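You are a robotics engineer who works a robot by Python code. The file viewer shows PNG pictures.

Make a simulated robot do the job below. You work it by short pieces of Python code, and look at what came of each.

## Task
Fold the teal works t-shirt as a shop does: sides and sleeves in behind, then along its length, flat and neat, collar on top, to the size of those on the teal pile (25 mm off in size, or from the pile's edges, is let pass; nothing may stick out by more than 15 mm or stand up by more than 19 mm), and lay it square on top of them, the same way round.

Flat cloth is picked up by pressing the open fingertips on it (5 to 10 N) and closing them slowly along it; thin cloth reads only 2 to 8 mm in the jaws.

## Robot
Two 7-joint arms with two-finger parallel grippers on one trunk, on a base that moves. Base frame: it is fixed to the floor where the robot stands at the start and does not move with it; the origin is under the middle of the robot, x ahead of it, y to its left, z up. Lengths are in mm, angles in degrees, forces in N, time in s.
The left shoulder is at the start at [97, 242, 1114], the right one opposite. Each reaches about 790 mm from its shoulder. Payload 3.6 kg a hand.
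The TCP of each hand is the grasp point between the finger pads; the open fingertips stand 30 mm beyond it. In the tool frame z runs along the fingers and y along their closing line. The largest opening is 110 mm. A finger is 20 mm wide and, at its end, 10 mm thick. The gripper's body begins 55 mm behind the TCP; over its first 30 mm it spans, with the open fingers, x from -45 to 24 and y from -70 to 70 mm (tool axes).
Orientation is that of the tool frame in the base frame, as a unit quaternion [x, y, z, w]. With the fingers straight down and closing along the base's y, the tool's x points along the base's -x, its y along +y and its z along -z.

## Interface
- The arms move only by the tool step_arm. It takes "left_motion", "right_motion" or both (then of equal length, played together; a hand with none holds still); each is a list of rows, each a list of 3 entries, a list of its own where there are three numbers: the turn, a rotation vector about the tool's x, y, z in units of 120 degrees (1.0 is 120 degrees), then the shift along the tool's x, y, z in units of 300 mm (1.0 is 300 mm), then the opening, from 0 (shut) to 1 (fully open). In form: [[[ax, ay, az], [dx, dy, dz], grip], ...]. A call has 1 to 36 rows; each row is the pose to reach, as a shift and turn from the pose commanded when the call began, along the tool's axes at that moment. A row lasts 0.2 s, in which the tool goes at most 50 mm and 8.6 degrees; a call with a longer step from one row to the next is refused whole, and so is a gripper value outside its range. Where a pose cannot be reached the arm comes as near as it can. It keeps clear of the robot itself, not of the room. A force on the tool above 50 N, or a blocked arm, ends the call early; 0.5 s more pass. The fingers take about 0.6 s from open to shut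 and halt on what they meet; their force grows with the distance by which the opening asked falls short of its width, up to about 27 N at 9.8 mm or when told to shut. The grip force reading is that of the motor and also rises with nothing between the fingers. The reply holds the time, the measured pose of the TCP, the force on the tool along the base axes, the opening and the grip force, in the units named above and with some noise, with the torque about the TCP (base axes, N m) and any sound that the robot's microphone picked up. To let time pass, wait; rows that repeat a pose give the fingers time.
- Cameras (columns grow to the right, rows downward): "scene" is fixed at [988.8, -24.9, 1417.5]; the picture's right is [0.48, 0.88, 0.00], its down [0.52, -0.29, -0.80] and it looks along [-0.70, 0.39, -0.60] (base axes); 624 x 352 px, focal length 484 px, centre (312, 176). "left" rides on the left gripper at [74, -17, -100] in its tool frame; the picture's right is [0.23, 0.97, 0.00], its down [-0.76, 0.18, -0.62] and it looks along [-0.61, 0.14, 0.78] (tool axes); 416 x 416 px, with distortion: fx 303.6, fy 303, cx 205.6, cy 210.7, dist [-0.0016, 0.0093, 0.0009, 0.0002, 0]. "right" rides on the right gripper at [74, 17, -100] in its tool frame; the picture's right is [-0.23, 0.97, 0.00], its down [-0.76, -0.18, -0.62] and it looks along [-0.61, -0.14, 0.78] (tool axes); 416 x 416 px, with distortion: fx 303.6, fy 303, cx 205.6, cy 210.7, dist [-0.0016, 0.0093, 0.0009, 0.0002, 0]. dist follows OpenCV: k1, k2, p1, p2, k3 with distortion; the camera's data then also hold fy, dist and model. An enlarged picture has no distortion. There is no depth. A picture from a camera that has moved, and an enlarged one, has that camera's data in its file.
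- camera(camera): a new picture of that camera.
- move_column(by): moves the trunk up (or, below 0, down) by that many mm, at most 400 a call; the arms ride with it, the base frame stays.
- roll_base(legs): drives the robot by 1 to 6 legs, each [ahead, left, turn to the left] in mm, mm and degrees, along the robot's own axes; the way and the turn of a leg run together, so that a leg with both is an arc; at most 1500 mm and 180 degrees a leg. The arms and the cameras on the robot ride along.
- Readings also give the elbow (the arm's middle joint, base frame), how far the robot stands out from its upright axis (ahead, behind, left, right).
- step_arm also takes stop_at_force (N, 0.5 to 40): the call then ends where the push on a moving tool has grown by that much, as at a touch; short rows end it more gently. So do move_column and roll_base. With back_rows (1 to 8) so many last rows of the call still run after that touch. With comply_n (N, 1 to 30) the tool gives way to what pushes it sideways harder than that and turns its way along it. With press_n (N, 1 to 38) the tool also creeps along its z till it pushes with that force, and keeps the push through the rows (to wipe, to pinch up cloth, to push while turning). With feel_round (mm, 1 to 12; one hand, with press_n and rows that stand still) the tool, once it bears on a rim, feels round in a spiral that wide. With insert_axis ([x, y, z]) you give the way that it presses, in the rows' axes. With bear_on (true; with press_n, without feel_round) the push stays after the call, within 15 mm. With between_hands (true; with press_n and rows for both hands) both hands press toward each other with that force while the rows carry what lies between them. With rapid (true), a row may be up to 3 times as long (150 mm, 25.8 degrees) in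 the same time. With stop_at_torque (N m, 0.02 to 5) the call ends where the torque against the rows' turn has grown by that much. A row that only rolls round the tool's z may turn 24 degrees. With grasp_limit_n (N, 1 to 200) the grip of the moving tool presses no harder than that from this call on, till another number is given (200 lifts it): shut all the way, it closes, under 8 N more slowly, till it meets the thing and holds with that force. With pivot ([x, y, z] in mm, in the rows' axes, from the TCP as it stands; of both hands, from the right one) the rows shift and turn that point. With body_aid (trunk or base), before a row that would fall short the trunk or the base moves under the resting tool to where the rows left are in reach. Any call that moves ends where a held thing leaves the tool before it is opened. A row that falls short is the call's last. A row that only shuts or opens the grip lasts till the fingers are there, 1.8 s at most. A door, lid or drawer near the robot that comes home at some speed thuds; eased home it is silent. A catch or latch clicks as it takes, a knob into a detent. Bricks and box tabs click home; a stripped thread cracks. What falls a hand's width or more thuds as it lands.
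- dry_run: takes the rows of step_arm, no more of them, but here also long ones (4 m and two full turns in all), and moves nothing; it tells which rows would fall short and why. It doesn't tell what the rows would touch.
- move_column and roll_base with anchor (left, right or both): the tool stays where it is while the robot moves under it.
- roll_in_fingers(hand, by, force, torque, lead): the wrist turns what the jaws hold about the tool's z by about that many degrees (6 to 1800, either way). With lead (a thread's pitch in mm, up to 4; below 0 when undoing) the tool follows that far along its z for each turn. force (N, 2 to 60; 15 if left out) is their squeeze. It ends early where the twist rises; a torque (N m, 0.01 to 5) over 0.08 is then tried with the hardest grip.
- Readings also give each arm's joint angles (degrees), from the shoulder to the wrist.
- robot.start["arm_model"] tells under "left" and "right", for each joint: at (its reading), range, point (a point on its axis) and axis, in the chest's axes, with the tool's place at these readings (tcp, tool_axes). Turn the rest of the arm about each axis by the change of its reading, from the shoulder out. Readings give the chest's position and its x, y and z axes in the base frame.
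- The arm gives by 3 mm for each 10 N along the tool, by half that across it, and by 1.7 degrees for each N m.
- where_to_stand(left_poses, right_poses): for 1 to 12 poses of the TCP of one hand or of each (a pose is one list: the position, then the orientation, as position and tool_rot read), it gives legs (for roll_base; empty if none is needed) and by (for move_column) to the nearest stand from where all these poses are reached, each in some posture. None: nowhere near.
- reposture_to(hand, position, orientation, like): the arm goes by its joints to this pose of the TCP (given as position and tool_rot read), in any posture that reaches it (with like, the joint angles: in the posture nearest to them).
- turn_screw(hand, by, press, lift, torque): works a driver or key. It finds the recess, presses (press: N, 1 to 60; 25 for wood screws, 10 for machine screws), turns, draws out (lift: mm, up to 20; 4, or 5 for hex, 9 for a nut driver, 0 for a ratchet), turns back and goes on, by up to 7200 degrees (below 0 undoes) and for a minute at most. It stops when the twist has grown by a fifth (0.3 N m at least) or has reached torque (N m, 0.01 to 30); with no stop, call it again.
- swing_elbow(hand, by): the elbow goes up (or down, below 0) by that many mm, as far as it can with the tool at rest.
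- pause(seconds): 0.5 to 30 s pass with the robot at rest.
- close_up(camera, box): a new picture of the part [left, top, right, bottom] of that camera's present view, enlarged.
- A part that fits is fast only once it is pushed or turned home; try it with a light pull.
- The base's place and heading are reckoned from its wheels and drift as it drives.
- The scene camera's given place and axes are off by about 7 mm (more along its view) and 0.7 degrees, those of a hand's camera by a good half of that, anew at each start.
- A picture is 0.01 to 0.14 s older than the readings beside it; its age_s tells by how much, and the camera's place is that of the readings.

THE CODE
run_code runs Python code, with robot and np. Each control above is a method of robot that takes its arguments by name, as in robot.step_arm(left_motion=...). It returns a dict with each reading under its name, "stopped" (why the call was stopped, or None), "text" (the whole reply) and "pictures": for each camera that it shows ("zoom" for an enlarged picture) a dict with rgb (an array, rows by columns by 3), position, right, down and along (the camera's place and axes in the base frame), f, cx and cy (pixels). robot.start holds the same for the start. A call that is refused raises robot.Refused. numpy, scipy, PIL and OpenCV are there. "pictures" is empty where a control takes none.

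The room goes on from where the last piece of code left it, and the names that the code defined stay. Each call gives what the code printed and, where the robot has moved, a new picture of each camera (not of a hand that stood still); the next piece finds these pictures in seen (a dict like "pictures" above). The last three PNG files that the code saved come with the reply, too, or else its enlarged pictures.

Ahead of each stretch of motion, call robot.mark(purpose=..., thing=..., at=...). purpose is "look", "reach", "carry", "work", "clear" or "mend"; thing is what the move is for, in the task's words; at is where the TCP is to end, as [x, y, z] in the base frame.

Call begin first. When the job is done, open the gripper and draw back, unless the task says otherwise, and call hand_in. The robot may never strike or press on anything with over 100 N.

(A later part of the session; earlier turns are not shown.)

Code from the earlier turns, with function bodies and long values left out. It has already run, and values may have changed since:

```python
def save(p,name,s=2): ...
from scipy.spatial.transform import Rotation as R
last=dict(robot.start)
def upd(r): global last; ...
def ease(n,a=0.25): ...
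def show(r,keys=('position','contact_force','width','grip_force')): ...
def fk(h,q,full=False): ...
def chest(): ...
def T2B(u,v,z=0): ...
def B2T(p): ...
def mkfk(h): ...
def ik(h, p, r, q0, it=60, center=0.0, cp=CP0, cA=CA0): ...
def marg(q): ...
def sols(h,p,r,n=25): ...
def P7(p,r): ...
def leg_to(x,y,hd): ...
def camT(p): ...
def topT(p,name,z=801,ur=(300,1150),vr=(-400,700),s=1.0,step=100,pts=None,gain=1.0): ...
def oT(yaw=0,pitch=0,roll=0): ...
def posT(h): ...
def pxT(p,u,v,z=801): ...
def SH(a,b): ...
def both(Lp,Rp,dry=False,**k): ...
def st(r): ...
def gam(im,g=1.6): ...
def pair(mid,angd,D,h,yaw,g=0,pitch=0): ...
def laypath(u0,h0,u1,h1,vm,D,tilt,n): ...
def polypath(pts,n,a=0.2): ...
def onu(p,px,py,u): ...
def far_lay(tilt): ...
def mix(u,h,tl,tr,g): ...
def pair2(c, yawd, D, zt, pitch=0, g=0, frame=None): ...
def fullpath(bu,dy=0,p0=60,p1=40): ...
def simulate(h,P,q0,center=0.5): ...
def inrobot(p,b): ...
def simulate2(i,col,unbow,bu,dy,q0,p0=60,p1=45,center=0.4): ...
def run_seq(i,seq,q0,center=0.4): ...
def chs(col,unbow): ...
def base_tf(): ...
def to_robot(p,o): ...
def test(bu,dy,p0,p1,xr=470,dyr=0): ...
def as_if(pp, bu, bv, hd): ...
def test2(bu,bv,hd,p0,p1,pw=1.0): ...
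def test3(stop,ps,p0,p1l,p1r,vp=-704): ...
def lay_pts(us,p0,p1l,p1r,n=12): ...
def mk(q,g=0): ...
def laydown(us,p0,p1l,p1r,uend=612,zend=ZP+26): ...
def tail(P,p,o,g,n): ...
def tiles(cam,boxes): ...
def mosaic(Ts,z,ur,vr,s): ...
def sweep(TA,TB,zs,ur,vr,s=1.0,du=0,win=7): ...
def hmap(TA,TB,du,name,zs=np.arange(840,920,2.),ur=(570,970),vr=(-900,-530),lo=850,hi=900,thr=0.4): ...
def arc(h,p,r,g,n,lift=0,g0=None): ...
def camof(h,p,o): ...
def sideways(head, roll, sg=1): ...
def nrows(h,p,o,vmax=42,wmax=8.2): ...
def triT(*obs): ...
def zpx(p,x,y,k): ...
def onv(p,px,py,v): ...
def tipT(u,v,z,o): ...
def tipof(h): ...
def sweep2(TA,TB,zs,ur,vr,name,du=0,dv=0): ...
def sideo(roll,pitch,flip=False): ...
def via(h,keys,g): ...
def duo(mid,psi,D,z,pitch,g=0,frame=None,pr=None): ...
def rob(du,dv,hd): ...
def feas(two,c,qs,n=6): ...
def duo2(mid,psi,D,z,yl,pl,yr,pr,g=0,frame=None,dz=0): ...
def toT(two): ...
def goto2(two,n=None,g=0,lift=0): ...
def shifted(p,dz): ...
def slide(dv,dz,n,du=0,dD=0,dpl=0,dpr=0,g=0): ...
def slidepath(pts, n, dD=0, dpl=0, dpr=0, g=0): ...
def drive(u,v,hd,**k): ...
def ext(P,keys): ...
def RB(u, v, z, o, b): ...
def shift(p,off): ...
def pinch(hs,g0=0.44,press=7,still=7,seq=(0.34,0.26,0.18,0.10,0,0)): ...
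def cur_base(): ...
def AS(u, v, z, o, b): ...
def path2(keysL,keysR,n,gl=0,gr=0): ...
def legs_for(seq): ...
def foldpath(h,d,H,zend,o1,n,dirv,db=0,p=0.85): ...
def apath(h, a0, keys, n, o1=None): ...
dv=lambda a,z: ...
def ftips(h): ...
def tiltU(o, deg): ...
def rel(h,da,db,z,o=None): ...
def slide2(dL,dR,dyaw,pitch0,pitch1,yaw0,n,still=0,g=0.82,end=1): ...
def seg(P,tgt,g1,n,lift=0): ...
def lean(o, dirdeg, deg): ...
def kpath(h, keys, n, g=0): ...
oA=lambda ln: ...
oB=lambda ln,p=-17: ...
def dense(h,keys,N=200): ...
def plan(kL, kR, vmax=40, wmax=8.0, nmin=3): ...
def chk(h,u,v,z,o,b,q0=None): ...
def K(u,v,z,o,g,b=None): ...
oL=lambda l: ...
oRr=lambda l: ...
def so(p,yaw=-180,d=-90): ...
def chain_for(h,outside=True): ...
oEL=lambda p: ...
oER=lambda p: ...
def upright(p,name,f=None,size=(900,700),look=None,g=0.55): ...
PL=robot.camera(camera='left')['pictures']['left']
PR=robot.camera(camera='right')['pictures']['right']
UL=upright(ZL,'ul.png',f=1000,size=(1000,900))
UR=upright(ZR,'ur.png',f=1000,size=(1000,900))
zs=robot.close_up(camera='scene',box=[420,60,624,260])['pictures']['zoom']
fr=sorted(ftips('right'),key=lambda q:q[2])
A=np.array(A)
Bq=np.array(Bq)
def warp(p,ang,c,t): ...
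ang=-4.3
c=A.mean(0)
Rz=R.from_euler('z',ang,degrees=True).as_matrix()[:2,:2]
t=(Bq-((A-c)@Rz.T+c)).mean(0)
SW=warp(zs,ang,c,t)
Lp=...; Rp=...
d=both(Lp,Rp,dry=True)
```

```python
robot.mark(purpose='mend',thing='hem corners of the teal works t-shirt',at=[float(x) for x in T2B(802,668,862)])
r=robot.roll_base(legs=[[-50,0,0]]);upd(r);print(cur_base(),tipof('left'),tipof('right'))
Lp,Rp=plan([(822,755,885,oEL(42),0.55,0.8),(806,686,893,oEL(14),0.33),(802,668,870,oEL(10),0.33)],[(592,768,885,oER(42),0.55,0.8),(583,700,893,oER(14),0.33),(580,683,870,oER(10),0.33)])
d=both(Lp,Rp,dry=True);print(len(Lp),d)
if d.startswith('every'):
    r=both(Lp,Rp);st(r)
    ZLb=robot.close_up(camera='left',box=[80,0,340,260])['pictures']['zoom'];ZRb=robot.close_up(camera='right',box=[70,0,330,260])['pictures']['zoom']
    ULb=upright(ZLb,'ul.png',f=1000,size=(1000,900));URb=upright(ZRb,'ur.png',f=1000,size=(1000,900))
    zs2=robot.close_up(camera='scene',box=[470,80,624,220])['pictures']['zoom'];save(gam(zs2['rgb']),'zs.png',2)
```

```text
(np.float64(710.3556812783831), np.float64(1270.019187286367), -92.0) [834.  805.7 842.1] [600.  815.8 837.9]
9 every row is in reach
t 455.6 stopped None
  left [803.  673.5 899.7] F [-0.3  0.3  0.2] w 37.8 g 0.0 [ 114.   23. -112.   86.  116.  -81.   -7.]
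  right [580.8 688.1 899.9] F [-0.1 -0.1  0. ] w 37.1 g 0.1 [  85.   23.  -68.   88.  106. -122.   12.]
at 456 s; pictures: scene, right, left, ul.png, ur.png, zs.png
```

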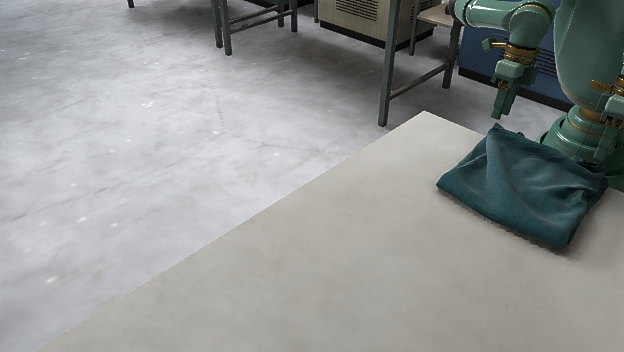

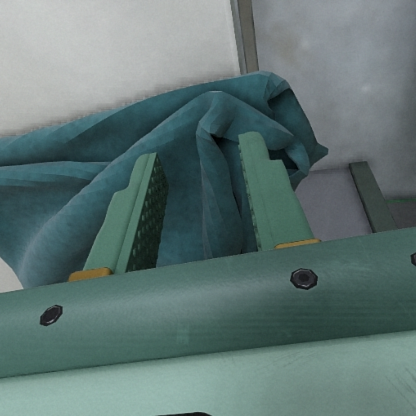

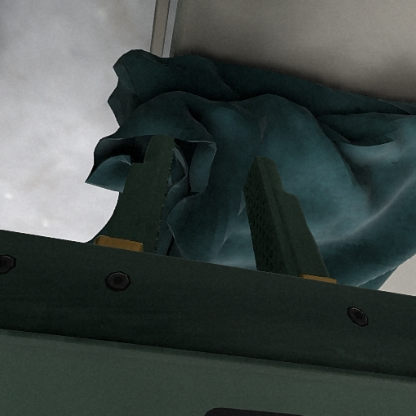

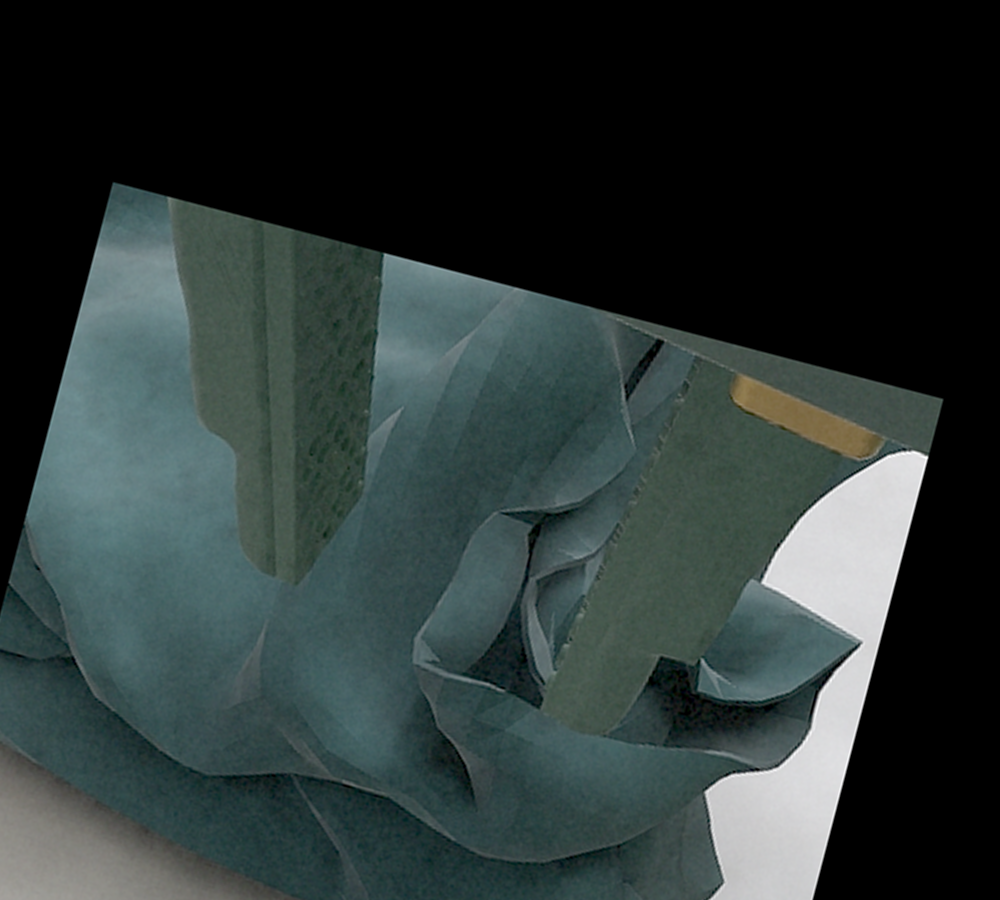

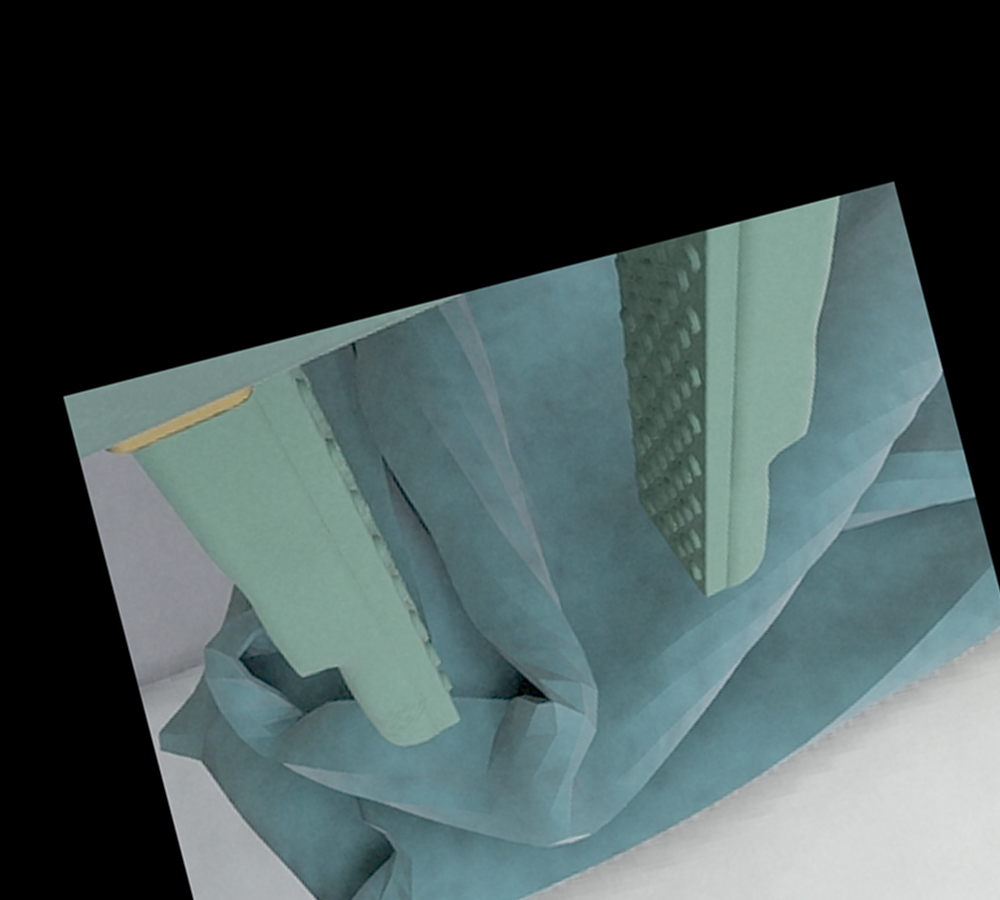

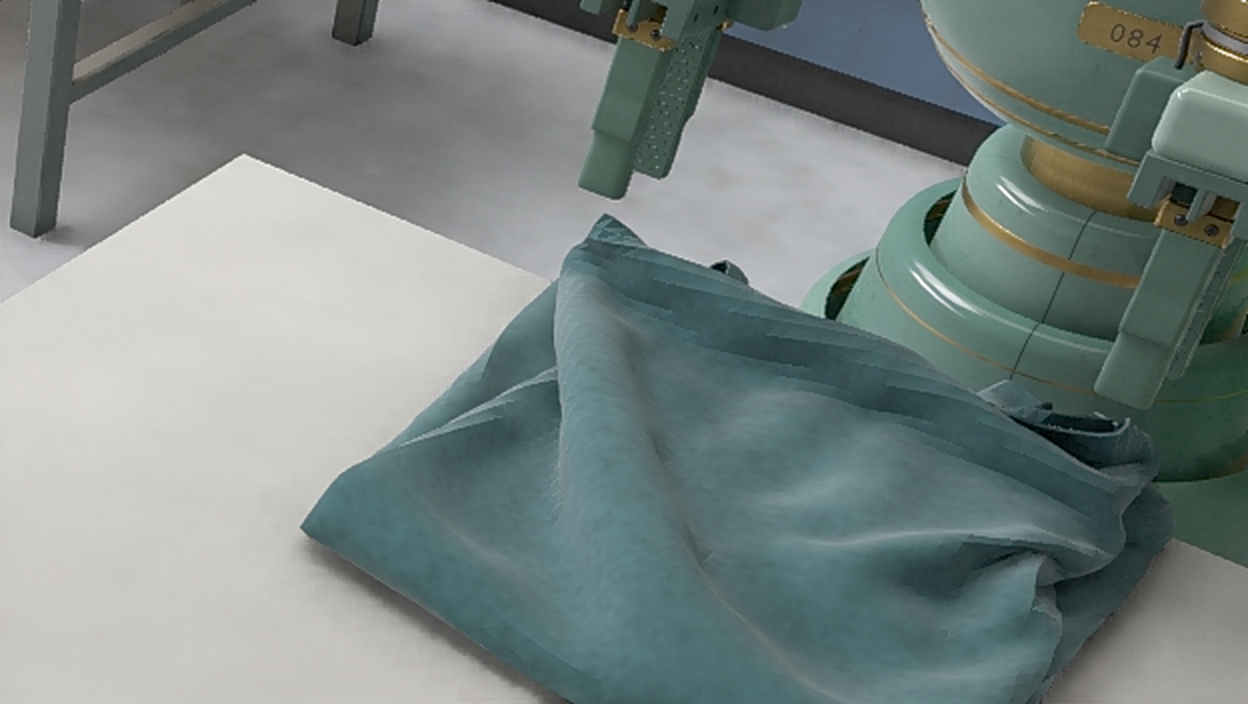

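```python
print('near tip',triT((UR,938,364),(URb,593,708)),'low',triT((UR,985,512),(URb,588,836)),'collar pt',triT((UR,455,778),(URb,160,745)))
print('far tip',triT((UL,230,373),(ULb,418,650)),'far flap corner',triT((UL,445,480),(ULb,700,692)))
PLb=seen['left'];PRb=seen['right']
print('end edge',pxT(PLb,170,2,801),pxT(PLb,166,55,801),pxT(PRb,238,0,801),pxT(PRb,244,72,801))
print('folds at edge',pxT(PLb,200,57,808),pxT(PLb,330,82,808),pxT(PRb,220,82,808),pxT(PRb,60,125,808))
print('far corner',triT((UL,320,790),(PLb,112,106)),triT((UL,200,680),(PLb,132,50)),'near corner',triT((UR,880,690),(PRb,272,72)))
```

```text
near tip (array([571.8, 678.4, 850.7]), [2.9, 2.9]) low (array([560.8, 682.8, 823.5]), [1.0, 1.0]) collar pt (array([644.2, 748.7, 767.6]), [0.5, 0.5])
far tip (array([801.9, 658.7, 849.2]), [0.1, 0.1]) far flap corner (array([778.1, 705.8, 827.2]), [2.0, 2.0])
end edge [858.8 684.1 801. ] [832.9 684.2 801. ] [524.5 705.7 801. ] [560.6 701.1 801. ]
folds at edge [835.9 665.5 808. ] [831.5 578.5 808. ] [560.8 686.8 808. ] [561.4 564.7 808. ]
far corner (array([802.4, 713.5, 773.5]), [13.3, 13.3]) (array([834. , 703. , 798.4]), [1.4, 1.4]) near corner (array([568.2, 717. , 796.7]), [2.2, 2.2])
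at 456 s; pictures: none, as the robot has not moved
```

```python
DE=-92.0
Lp,Rp=plan([(800,662,829,oEL(10),0.33)],[(577,680,830,oER(10),0.33)])
for g in (0.22,0.1,0,0): Lp.append(Lp[-1][:2]+(g,));Rp.append(Rp[-1][:2]+(g,))
r=both(Lp,Rp);st(r)
if last['left_width']>1.5 and last['right_width']>1.5:
    Lp,Rp=plan([(812,680,848,oEL(35),0),(823,701,836,oEL(62),0)],[(574,693,846,oER(35),0),(572,709,836,oER(62),0)])
    d=both(Lp,Rp,dry=True);print(len(Lp),d)
    if d.startswith('every'):
        r=both(Lp,Rp);st(r)
zs2=robot.close_up(camera='scene',box=[420,80,624,260])['pictures']['zoom'];save(gam(zs2['rgb']),'zs.png',2)
ZLb=robot.close_up(camera='left',box=[50,0,370,300])['pictures']['zoom'];ZRb=robot.close_up(camera='right',box=[50,0,370,300])['pictures']['zoom']
ULc=upright(ZLb,'ul.png',f=800,size=(1000,900));URc=upright(ZRb,'ur.png',f=800,size=(1000,900))
```

```text
t 463.0 stopped None
  left [799.9 667.1 859. ] F [-0.4  0.2  0.4] w 3.2 g 4.2 [ 109.   21. -112.   82.  112.  -78.   -6.]
  right [576.9 685.4 858.9] F [-0.1  0.   0.2] w 2.9 g 6.6 [  79.   23.  -68.   86.   98. -116.    5.]
9 every row is in reach
t 465.3 stopped None
  left [824.  728.4 850. ] F [-1.1  0.3 -0.1] w 3.2 g 4.1 [ 100.   30. -125.  122.   37. -101.   60.]
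  right [572.6 735.5 850.1] F [-0.1 -0.4  0.3] w 2.9 g 7.2 [  62.   36.  -81.  121.   24. -101.   25.]
at 465 s; pictures: scene, right, left, zs.png, ul.png, ur.png
```

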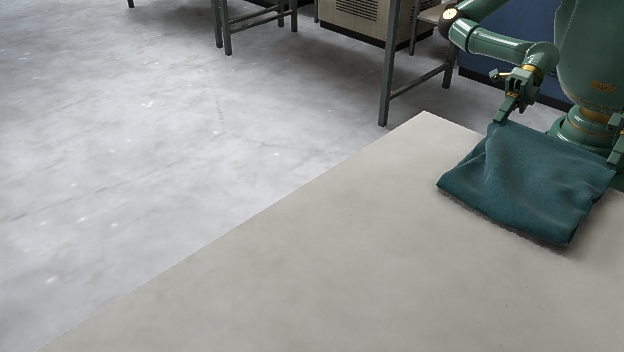

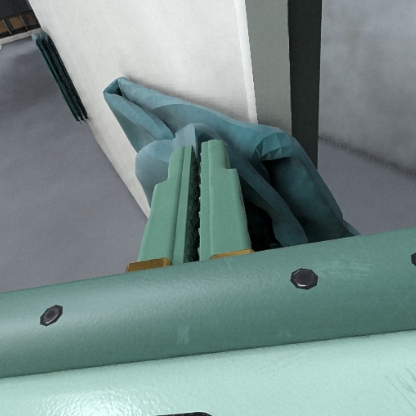

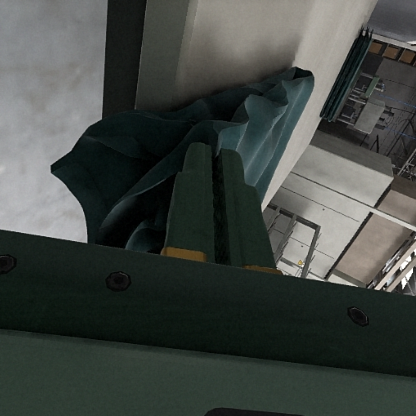

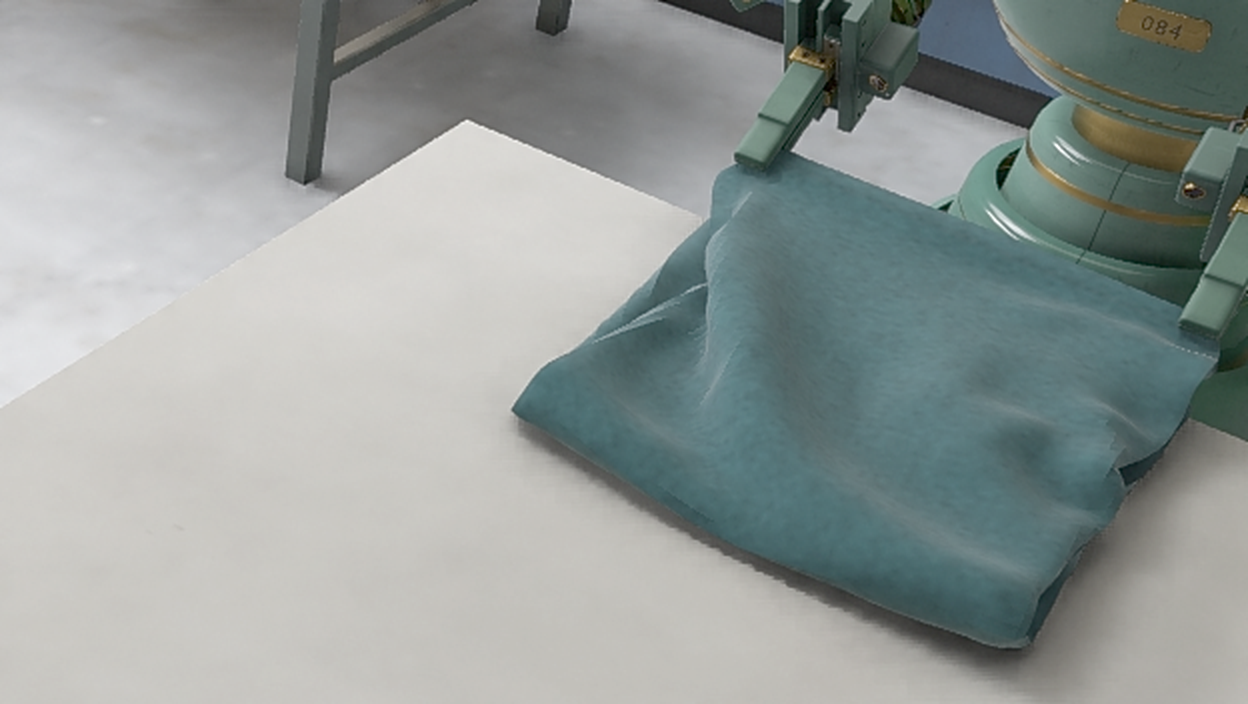

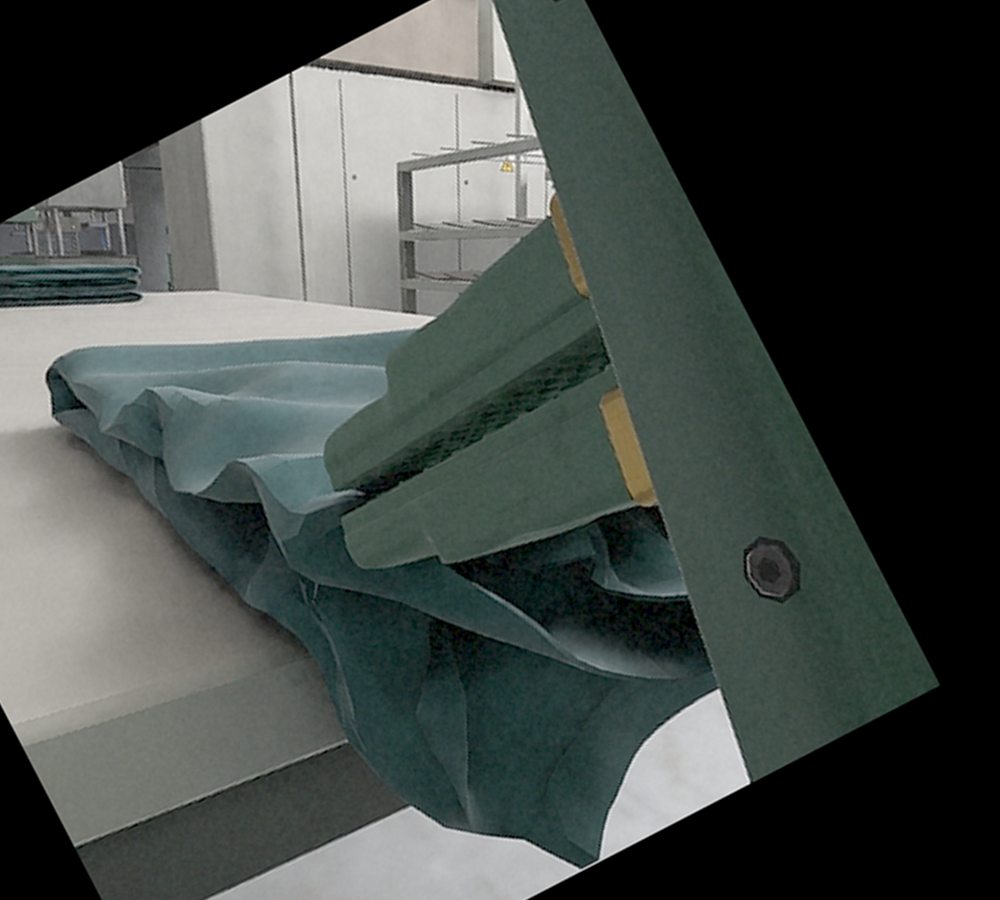

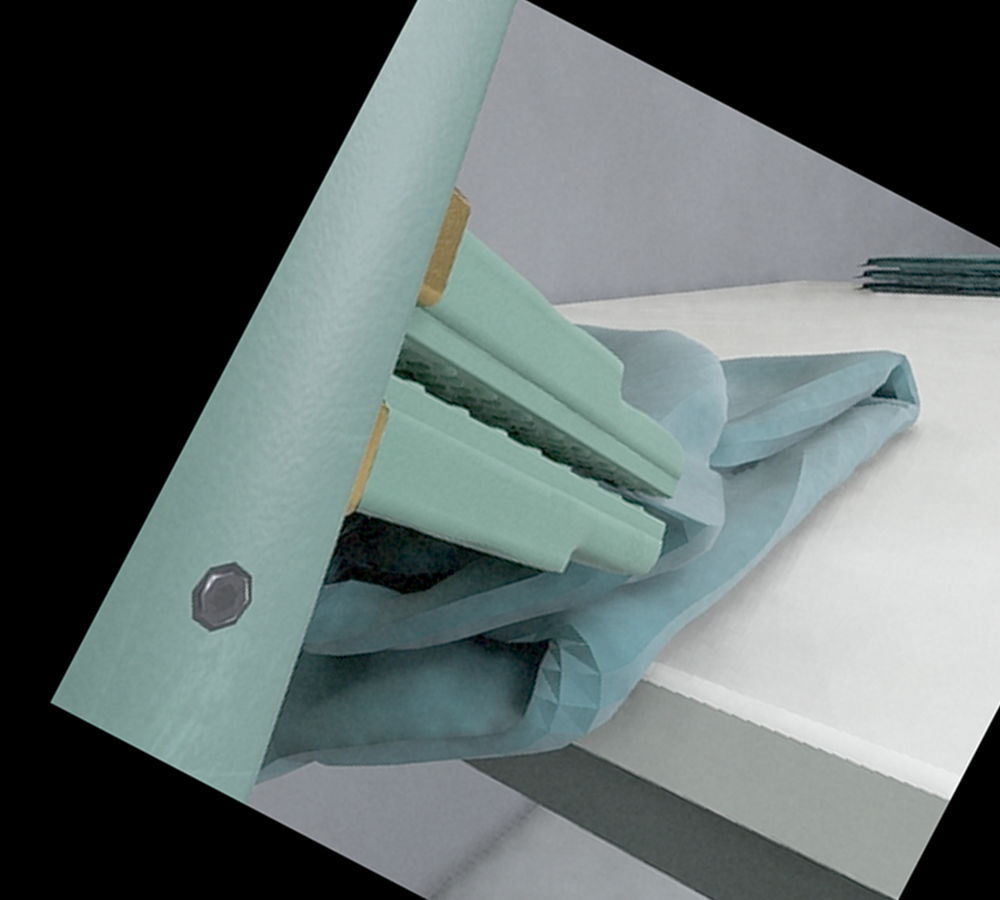

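```python
Lp,Rp=plan([(823,702,830,oEL(66),0)],[(572,710,830,oER(66),0)],nmin=1);Lp=Lp[-1:];Rp=Rp[-1:]
Lp+=[Lp[-1][:2]+(0.16,)]*2;Rp+=[Rp[-1][:2]+(0.16,)]*2
for (dv_,z,p,g,du) in [(14,834,68,0.16,0),(36,835,72,0.18,2),(54,826,78,0.45,6),(58,812,84,0.8,10),(56,805,90,0.93,12)]:
    Lp.append((tipT(823-du,702+dv_,z,oEL(p)),oEL(p),g));Rp.append((tipT(572+du,710+dv_,z,oER(p)),oER(p),g))
Lp.append(Lp[-1]);Rp.append(Rp[-1])
d=both(Lp,Rp,dry=True);print(len(Lp),d)
if d.startswith('every'):
    robot.mark(purpose='reach',thing='open end of the folded teal works t-shirt',at=[float(x) for x in T2B(812,718,805)])
    r=both(Lp,Rp);st(r)
    zs2=robot.close_up(camera='scene',box=[420,80,624,260])['pictures']['zoom'];save(gam(zs2['rgb']),'zs.png',2)
    ZLb=robot.close_up(camera='left',box=[50,0,370,300])['pictures']['zoom'];ZRb=robot.close_up(camera='right',box=[50,0,370,300])['pictures']['zoom']
    ULd=upright(ZLb,'ul.png',f=950,size=(1000,900));URd=upright(ZRb,'ur.png',f=950,size=(1000,900))
```

```text
9 every row is in reach
t 468.0 stopped None
  left [811.6 787.6 804.3] F [-0.6  0.4  0. ] w 102.2 g 0.0 [  74.   26. -126.  112.   10. -134.   78.]
  right [585.  796.3 805.1] F [-0.6 -0.3  0.3] w 101.9 g 0.1 [  48.   33.  -95.  112.  -23. -106.   46.]
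at 468 s; pictures: scene, right, left, zs.png, ul.png, ur.png
```

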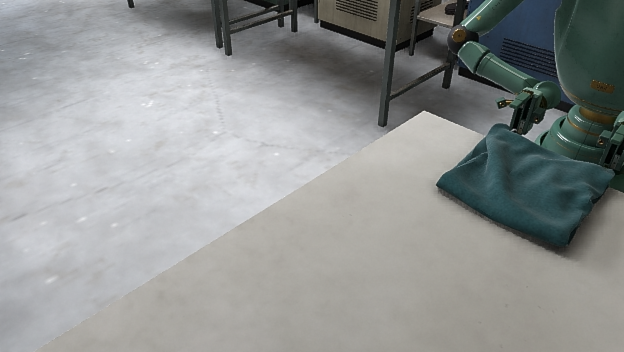

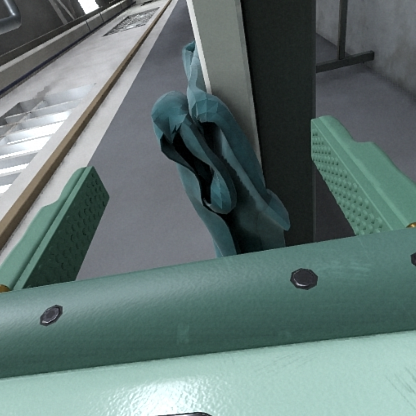

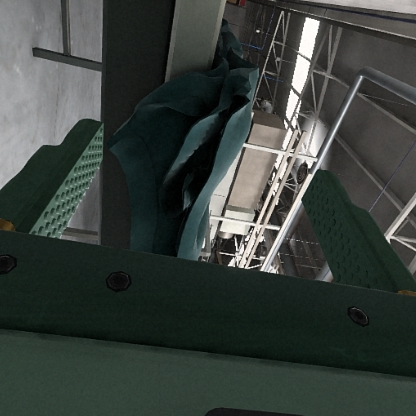

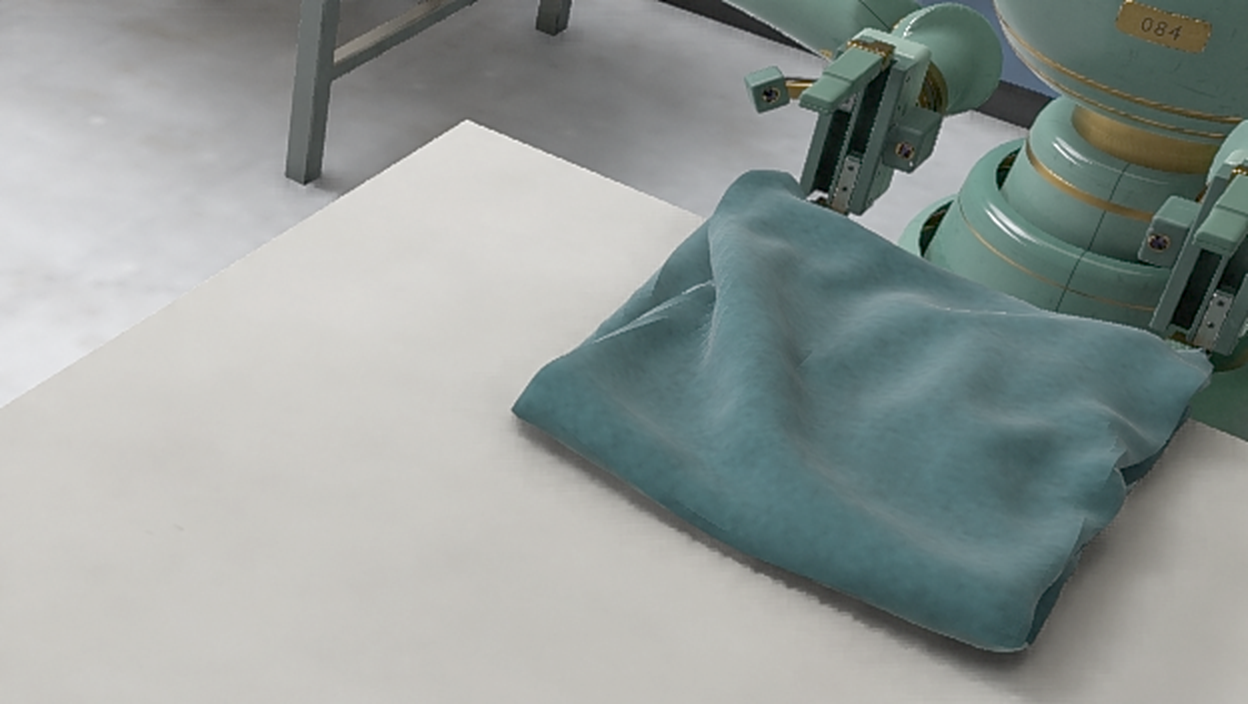

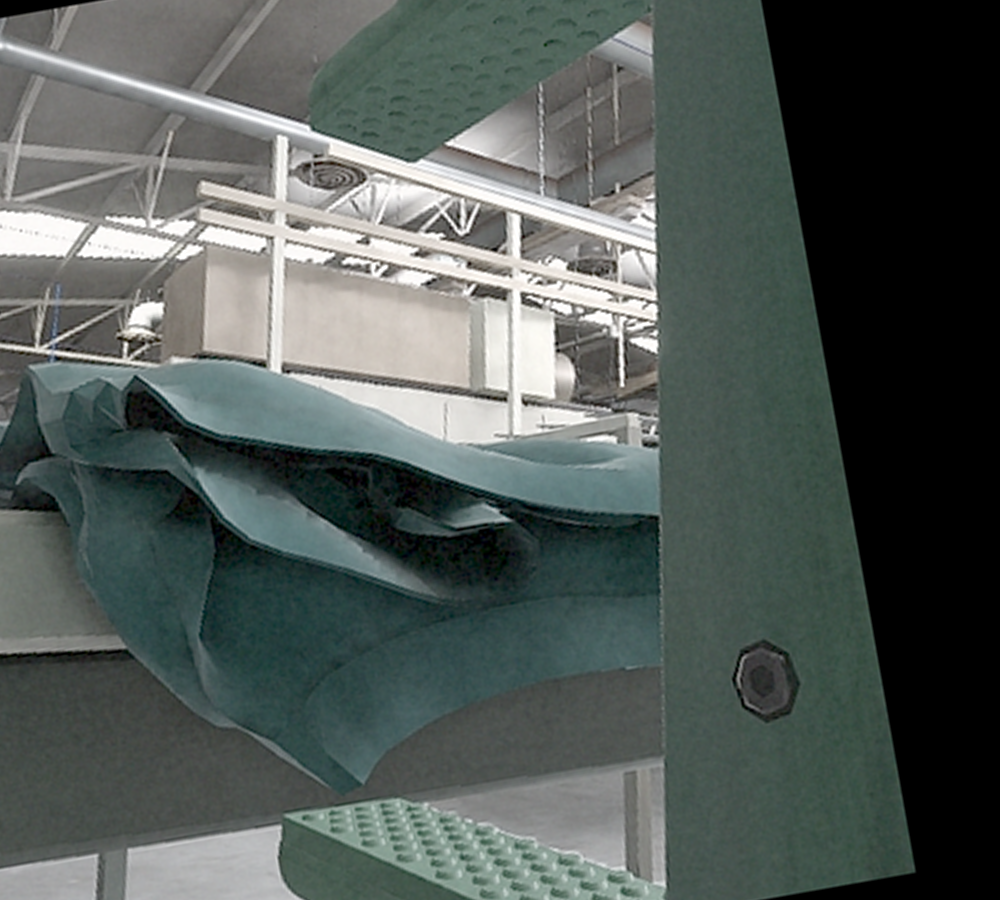

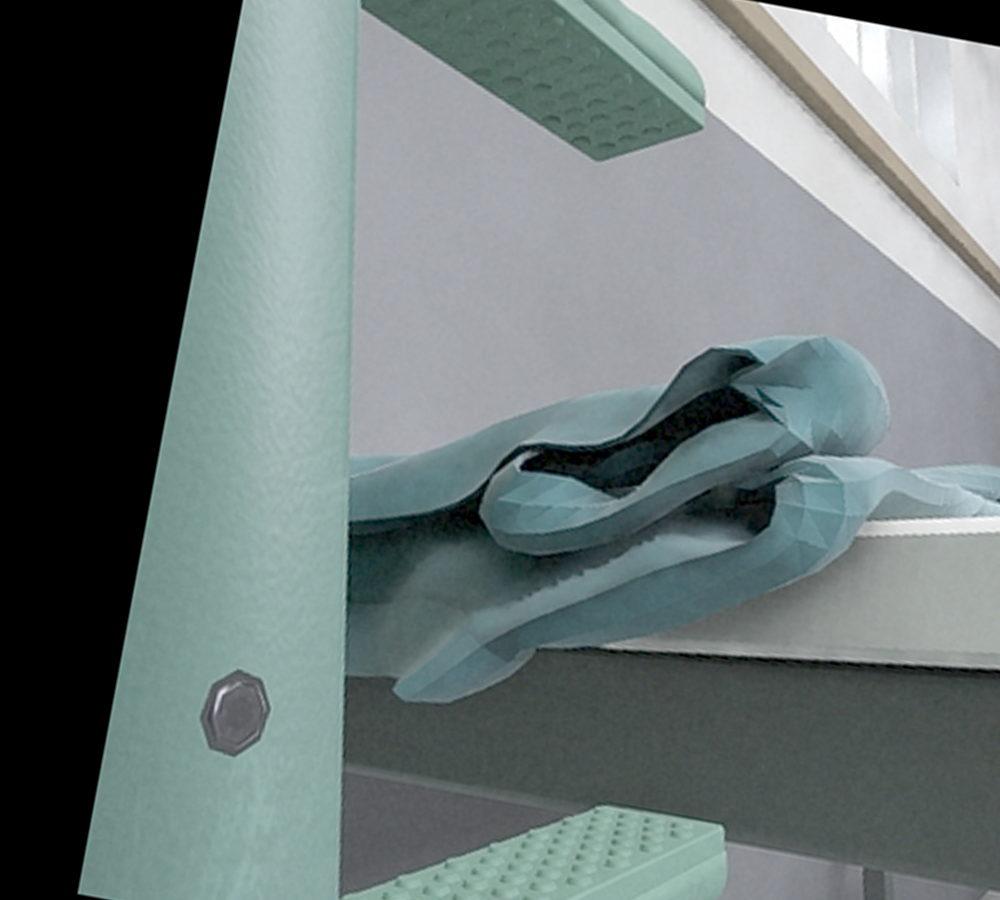

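```python
print('far collar pt',triT((ULc,588,866),(ULd,350,790)),'far corner',triT((ULc,468,822),(ULd,207,700)),'flap edge',triT((ULc,432,625),(ULd,215,545)),'seam',triT((ULc,525,840),(ULd,245,735)))
print('near corner',triT((URc,545,690),(URd,775,520)),triT((URc,590,735),(URd,830,565)),'collar',triT((UR,455,778),(URd,398,692)))
# end face: its lower edge seen from two heights
for nm,(pa,xa,ya),(pb,pts) in [('far',(ULc,200,785),(ULd,[(0,650),(120,650)])),('near',(URc,800,835),(URd,[(700,651),(1000,667)]))]:
    for v in (675,685,695,705):
        print(nm,v,onv(pa,xa,ya,v),[onv(pb,*q,v) for q in pts])
print('hem far',[onv(ULd,130,383,v) for v in (705,715)],'hem near',[onv(URd,715,350,v) for v in (715,725)])
```

```text
far collar pt (array([786.8, 719.3, 748. ]), [0.4, 0.4]) far corner (array([811.7, 708.2, 765.7]), [0.3, 0.3]) flap edge (array([799.5, 679.6, 795.9]), [0.0, 0.0]) seam (array([804.8, 715.2, 760.5]), [2.6, 2.6])
near corner (array([578.5, 718.7, 800.9]), [1.0, 1.0]) (array([569.9, 715. , 792.3]), [0.6, 0.6]) collar (array([646.1, 749.8, 767.6]), [1.8, 1.8])
far 675 [854.2 675.  776.4] [array([840.6, 675. , 774.4]), array([817.5, 675. , 773.4])]
far 685 [857.3 685.  783.6] [array([842.8, 685. , 774.9]), array([820.8, 685. , 774. ])]
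far 695 [860.3 695.  790.8] [array([845.1, 695. , 775.5]), array([824.1, 695. , 774.7])]
far 705 [863.4 705.  798. ] [array([847.3, 705. , 776.1]), array([827.5, 705. , 775.3])]
near 675 [538.7 675.  758.2] [array([615.6, 675. , 772.8]), array([548.9, 675. , 772. ])]
near 685 [536.4 685.  766.1] [array([611.1, 685. , 773.5]), array([547.4, 685. , 772.7])]
near 695 [534.1 695.  773.9] [array([606.6, 695. , 774.2]), array([545.8, 695. , 773.4])]
near 705 [531.8 705.  781.7] [array([602.1, 705. , 774.8]), array([544.3, 705. , 774.1])]
hem far [array([828.4, 705. , 824.6]), array([831.7, 715. , 822.5])] hem near [array([592.1, 715. , 837.7]), array([587.9, 725. , 835. ])]
at 468 s; pictures: none, as the robot has not moved
```

```python
oL=oEL(90);oR=oER(90)
def jaw(u,v,zlow,g,o): return (tipT(u,v,zlow+g*55,o),o,g)
Ls=[(816,735,750,.9),(817,708,750,.88),(817,690,752,.84),(817,689,762,.76),(817,695,773,.68),(817,701,784,.6),(817,701,794,.56),(817,693,798,.54),(817,686,798,.52)]
Rs=[(584,745,758,.9),(584,720,764,.86),(584,705,772,.8),(584,703,779,.74),(584,703,786,.68),(584,705,791,.6),(584,705,795,.56),(584,703,797,.54),(584,701,797,.52)]
Lp=[jaw(*k,oL) for k in Ls];Rp=[jaw(*k,oR) for k in Rs]
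d=both(Lp,Rp,dry=True);print(len(Lp),d)
if d.startswith('every'):
    r=both(Lp,Rp);st(r)
    ZLb=robot.close_up(camera='left',box=[50,0,370,300])['pictures']['zoom'];ZRb=robot.close_up(camera='right',box=[50,0,370,300])['pictures']['zoom']
    ULe=upright(ZLb,'ul.png',f=950,size=(1000,900));URe=upright(ZRb,'ur.png',f=950,size=(1000,900))
```

```text
9 every row is in reach
t 470.2 stopped None
  left [818.5 716.1 826.6] F [-0.6  0.4  0.1] w 57.6 g 0.1 [  84.   26. -127.  107.   10. -119.   75.]
  right [585.1 730.5 826.6] F [-0.4 -0.1  0.2] w 56.9 g 0.0 [ 56.  31. -93. 106. -18. -99.  43.]
at 470 s; pictures: scene, right, left, ul.png, ur.png
```

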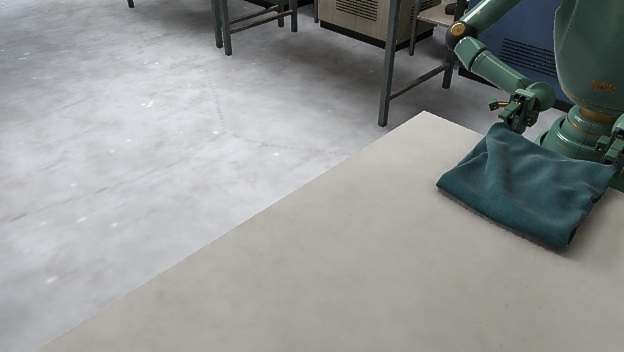

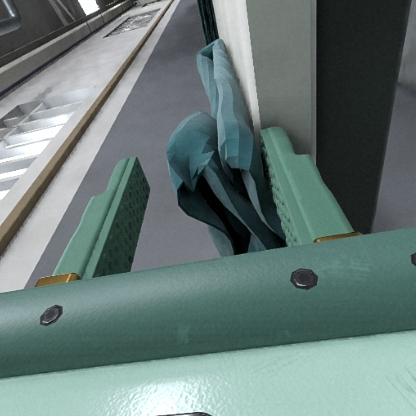

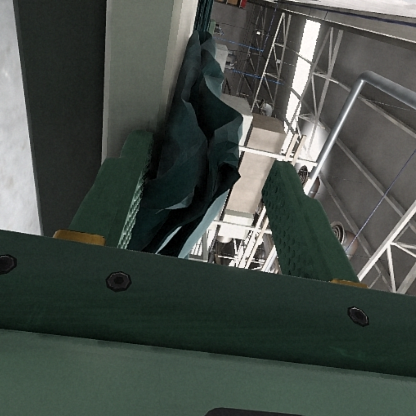

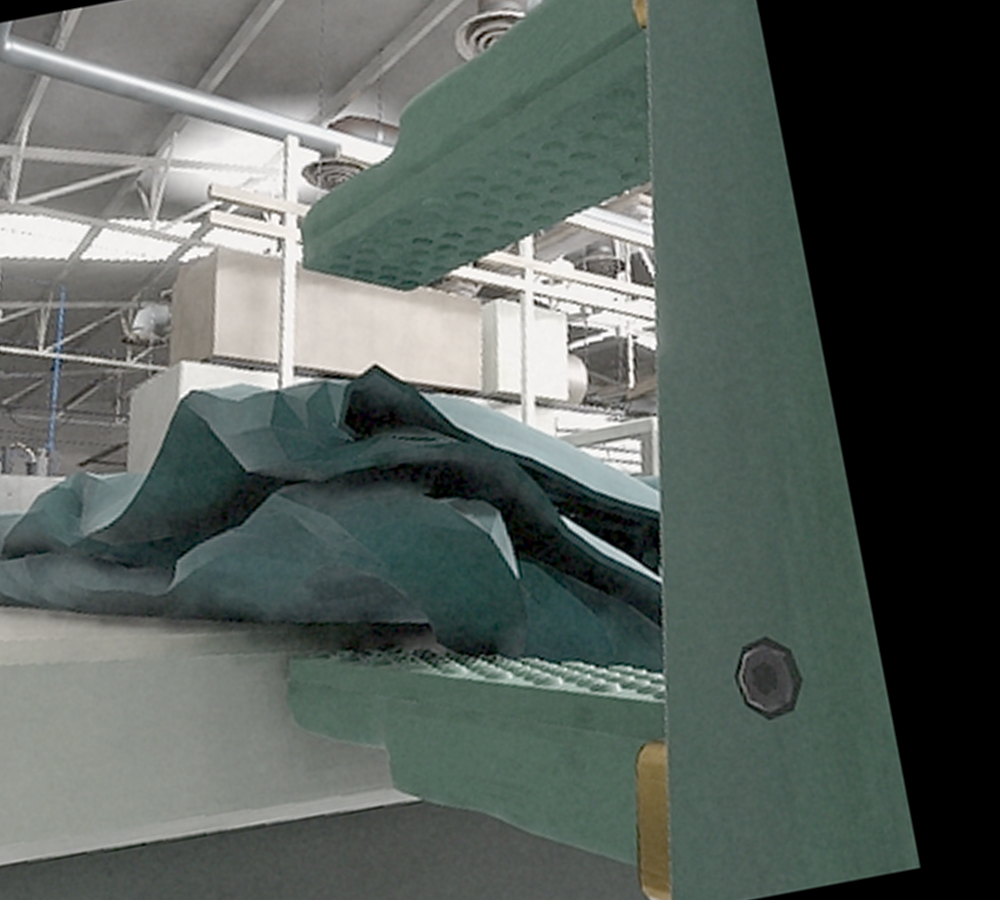

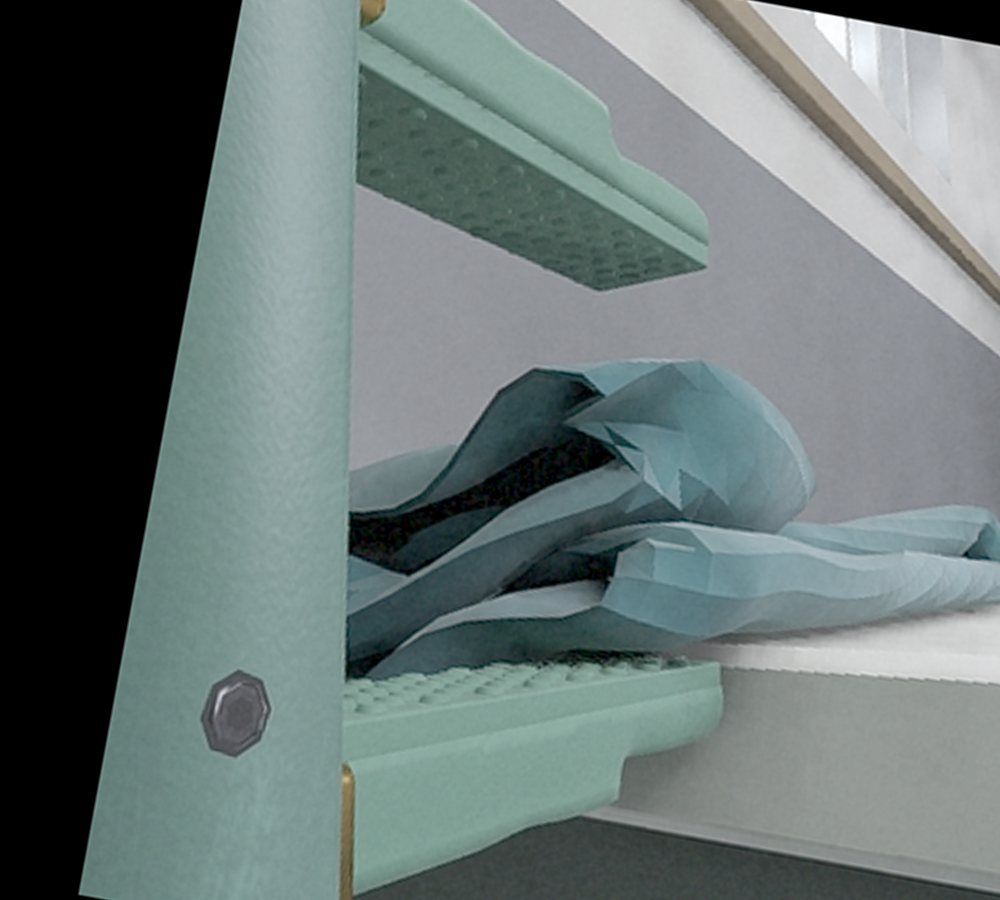

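```python
Lp=[jaw(816,686,799,g,oL) for g in (0.42,0.3,0.18)]+[(tipT(816,686,805,oL),oL,0)]*3
Rp=[jaw(584,701,798,g,oR) for g in (0.42,0.3,0.18)]+[(tipT(584,701,804,oR),oR,0)]*3
r=both(Lp,Rp);st(r)
ZLb=robot.close_up(camera='left',box=[50,0,370,300])['pictures']['zoom'];ZRb=robot.close_up(camera='right',box=[50,0,370,300])['pictures']['zoom']
ULe=upright(ZLb,'ul.png',f=950,size=(1000,900));URe=upright(ZRb,'ur.png',f=950,size=(1000,900))
zs2=robot.close_up(camera='scene',box=[420,80,624,260])['pictures']['zoom'];save(gam(zs2['rgb']),'zs.png',2)
```

```text
t 471.8 stopped None
  left [816.6 715.6 805.8] F [-0.3 -0.1  1.6] w 9.0 g 12.0 [  81.   24. -128.  103.    8. -118.   77.]
  right [585.3 731.7 803.9] F [-0.8 -0.3  2.1] w 7.9 g 14.9 [ 56.  30. -95. 102. -20. -98.  46.]
at 472 s; pictures: scene, right, left, ul.png, ur.png, zs.png
```

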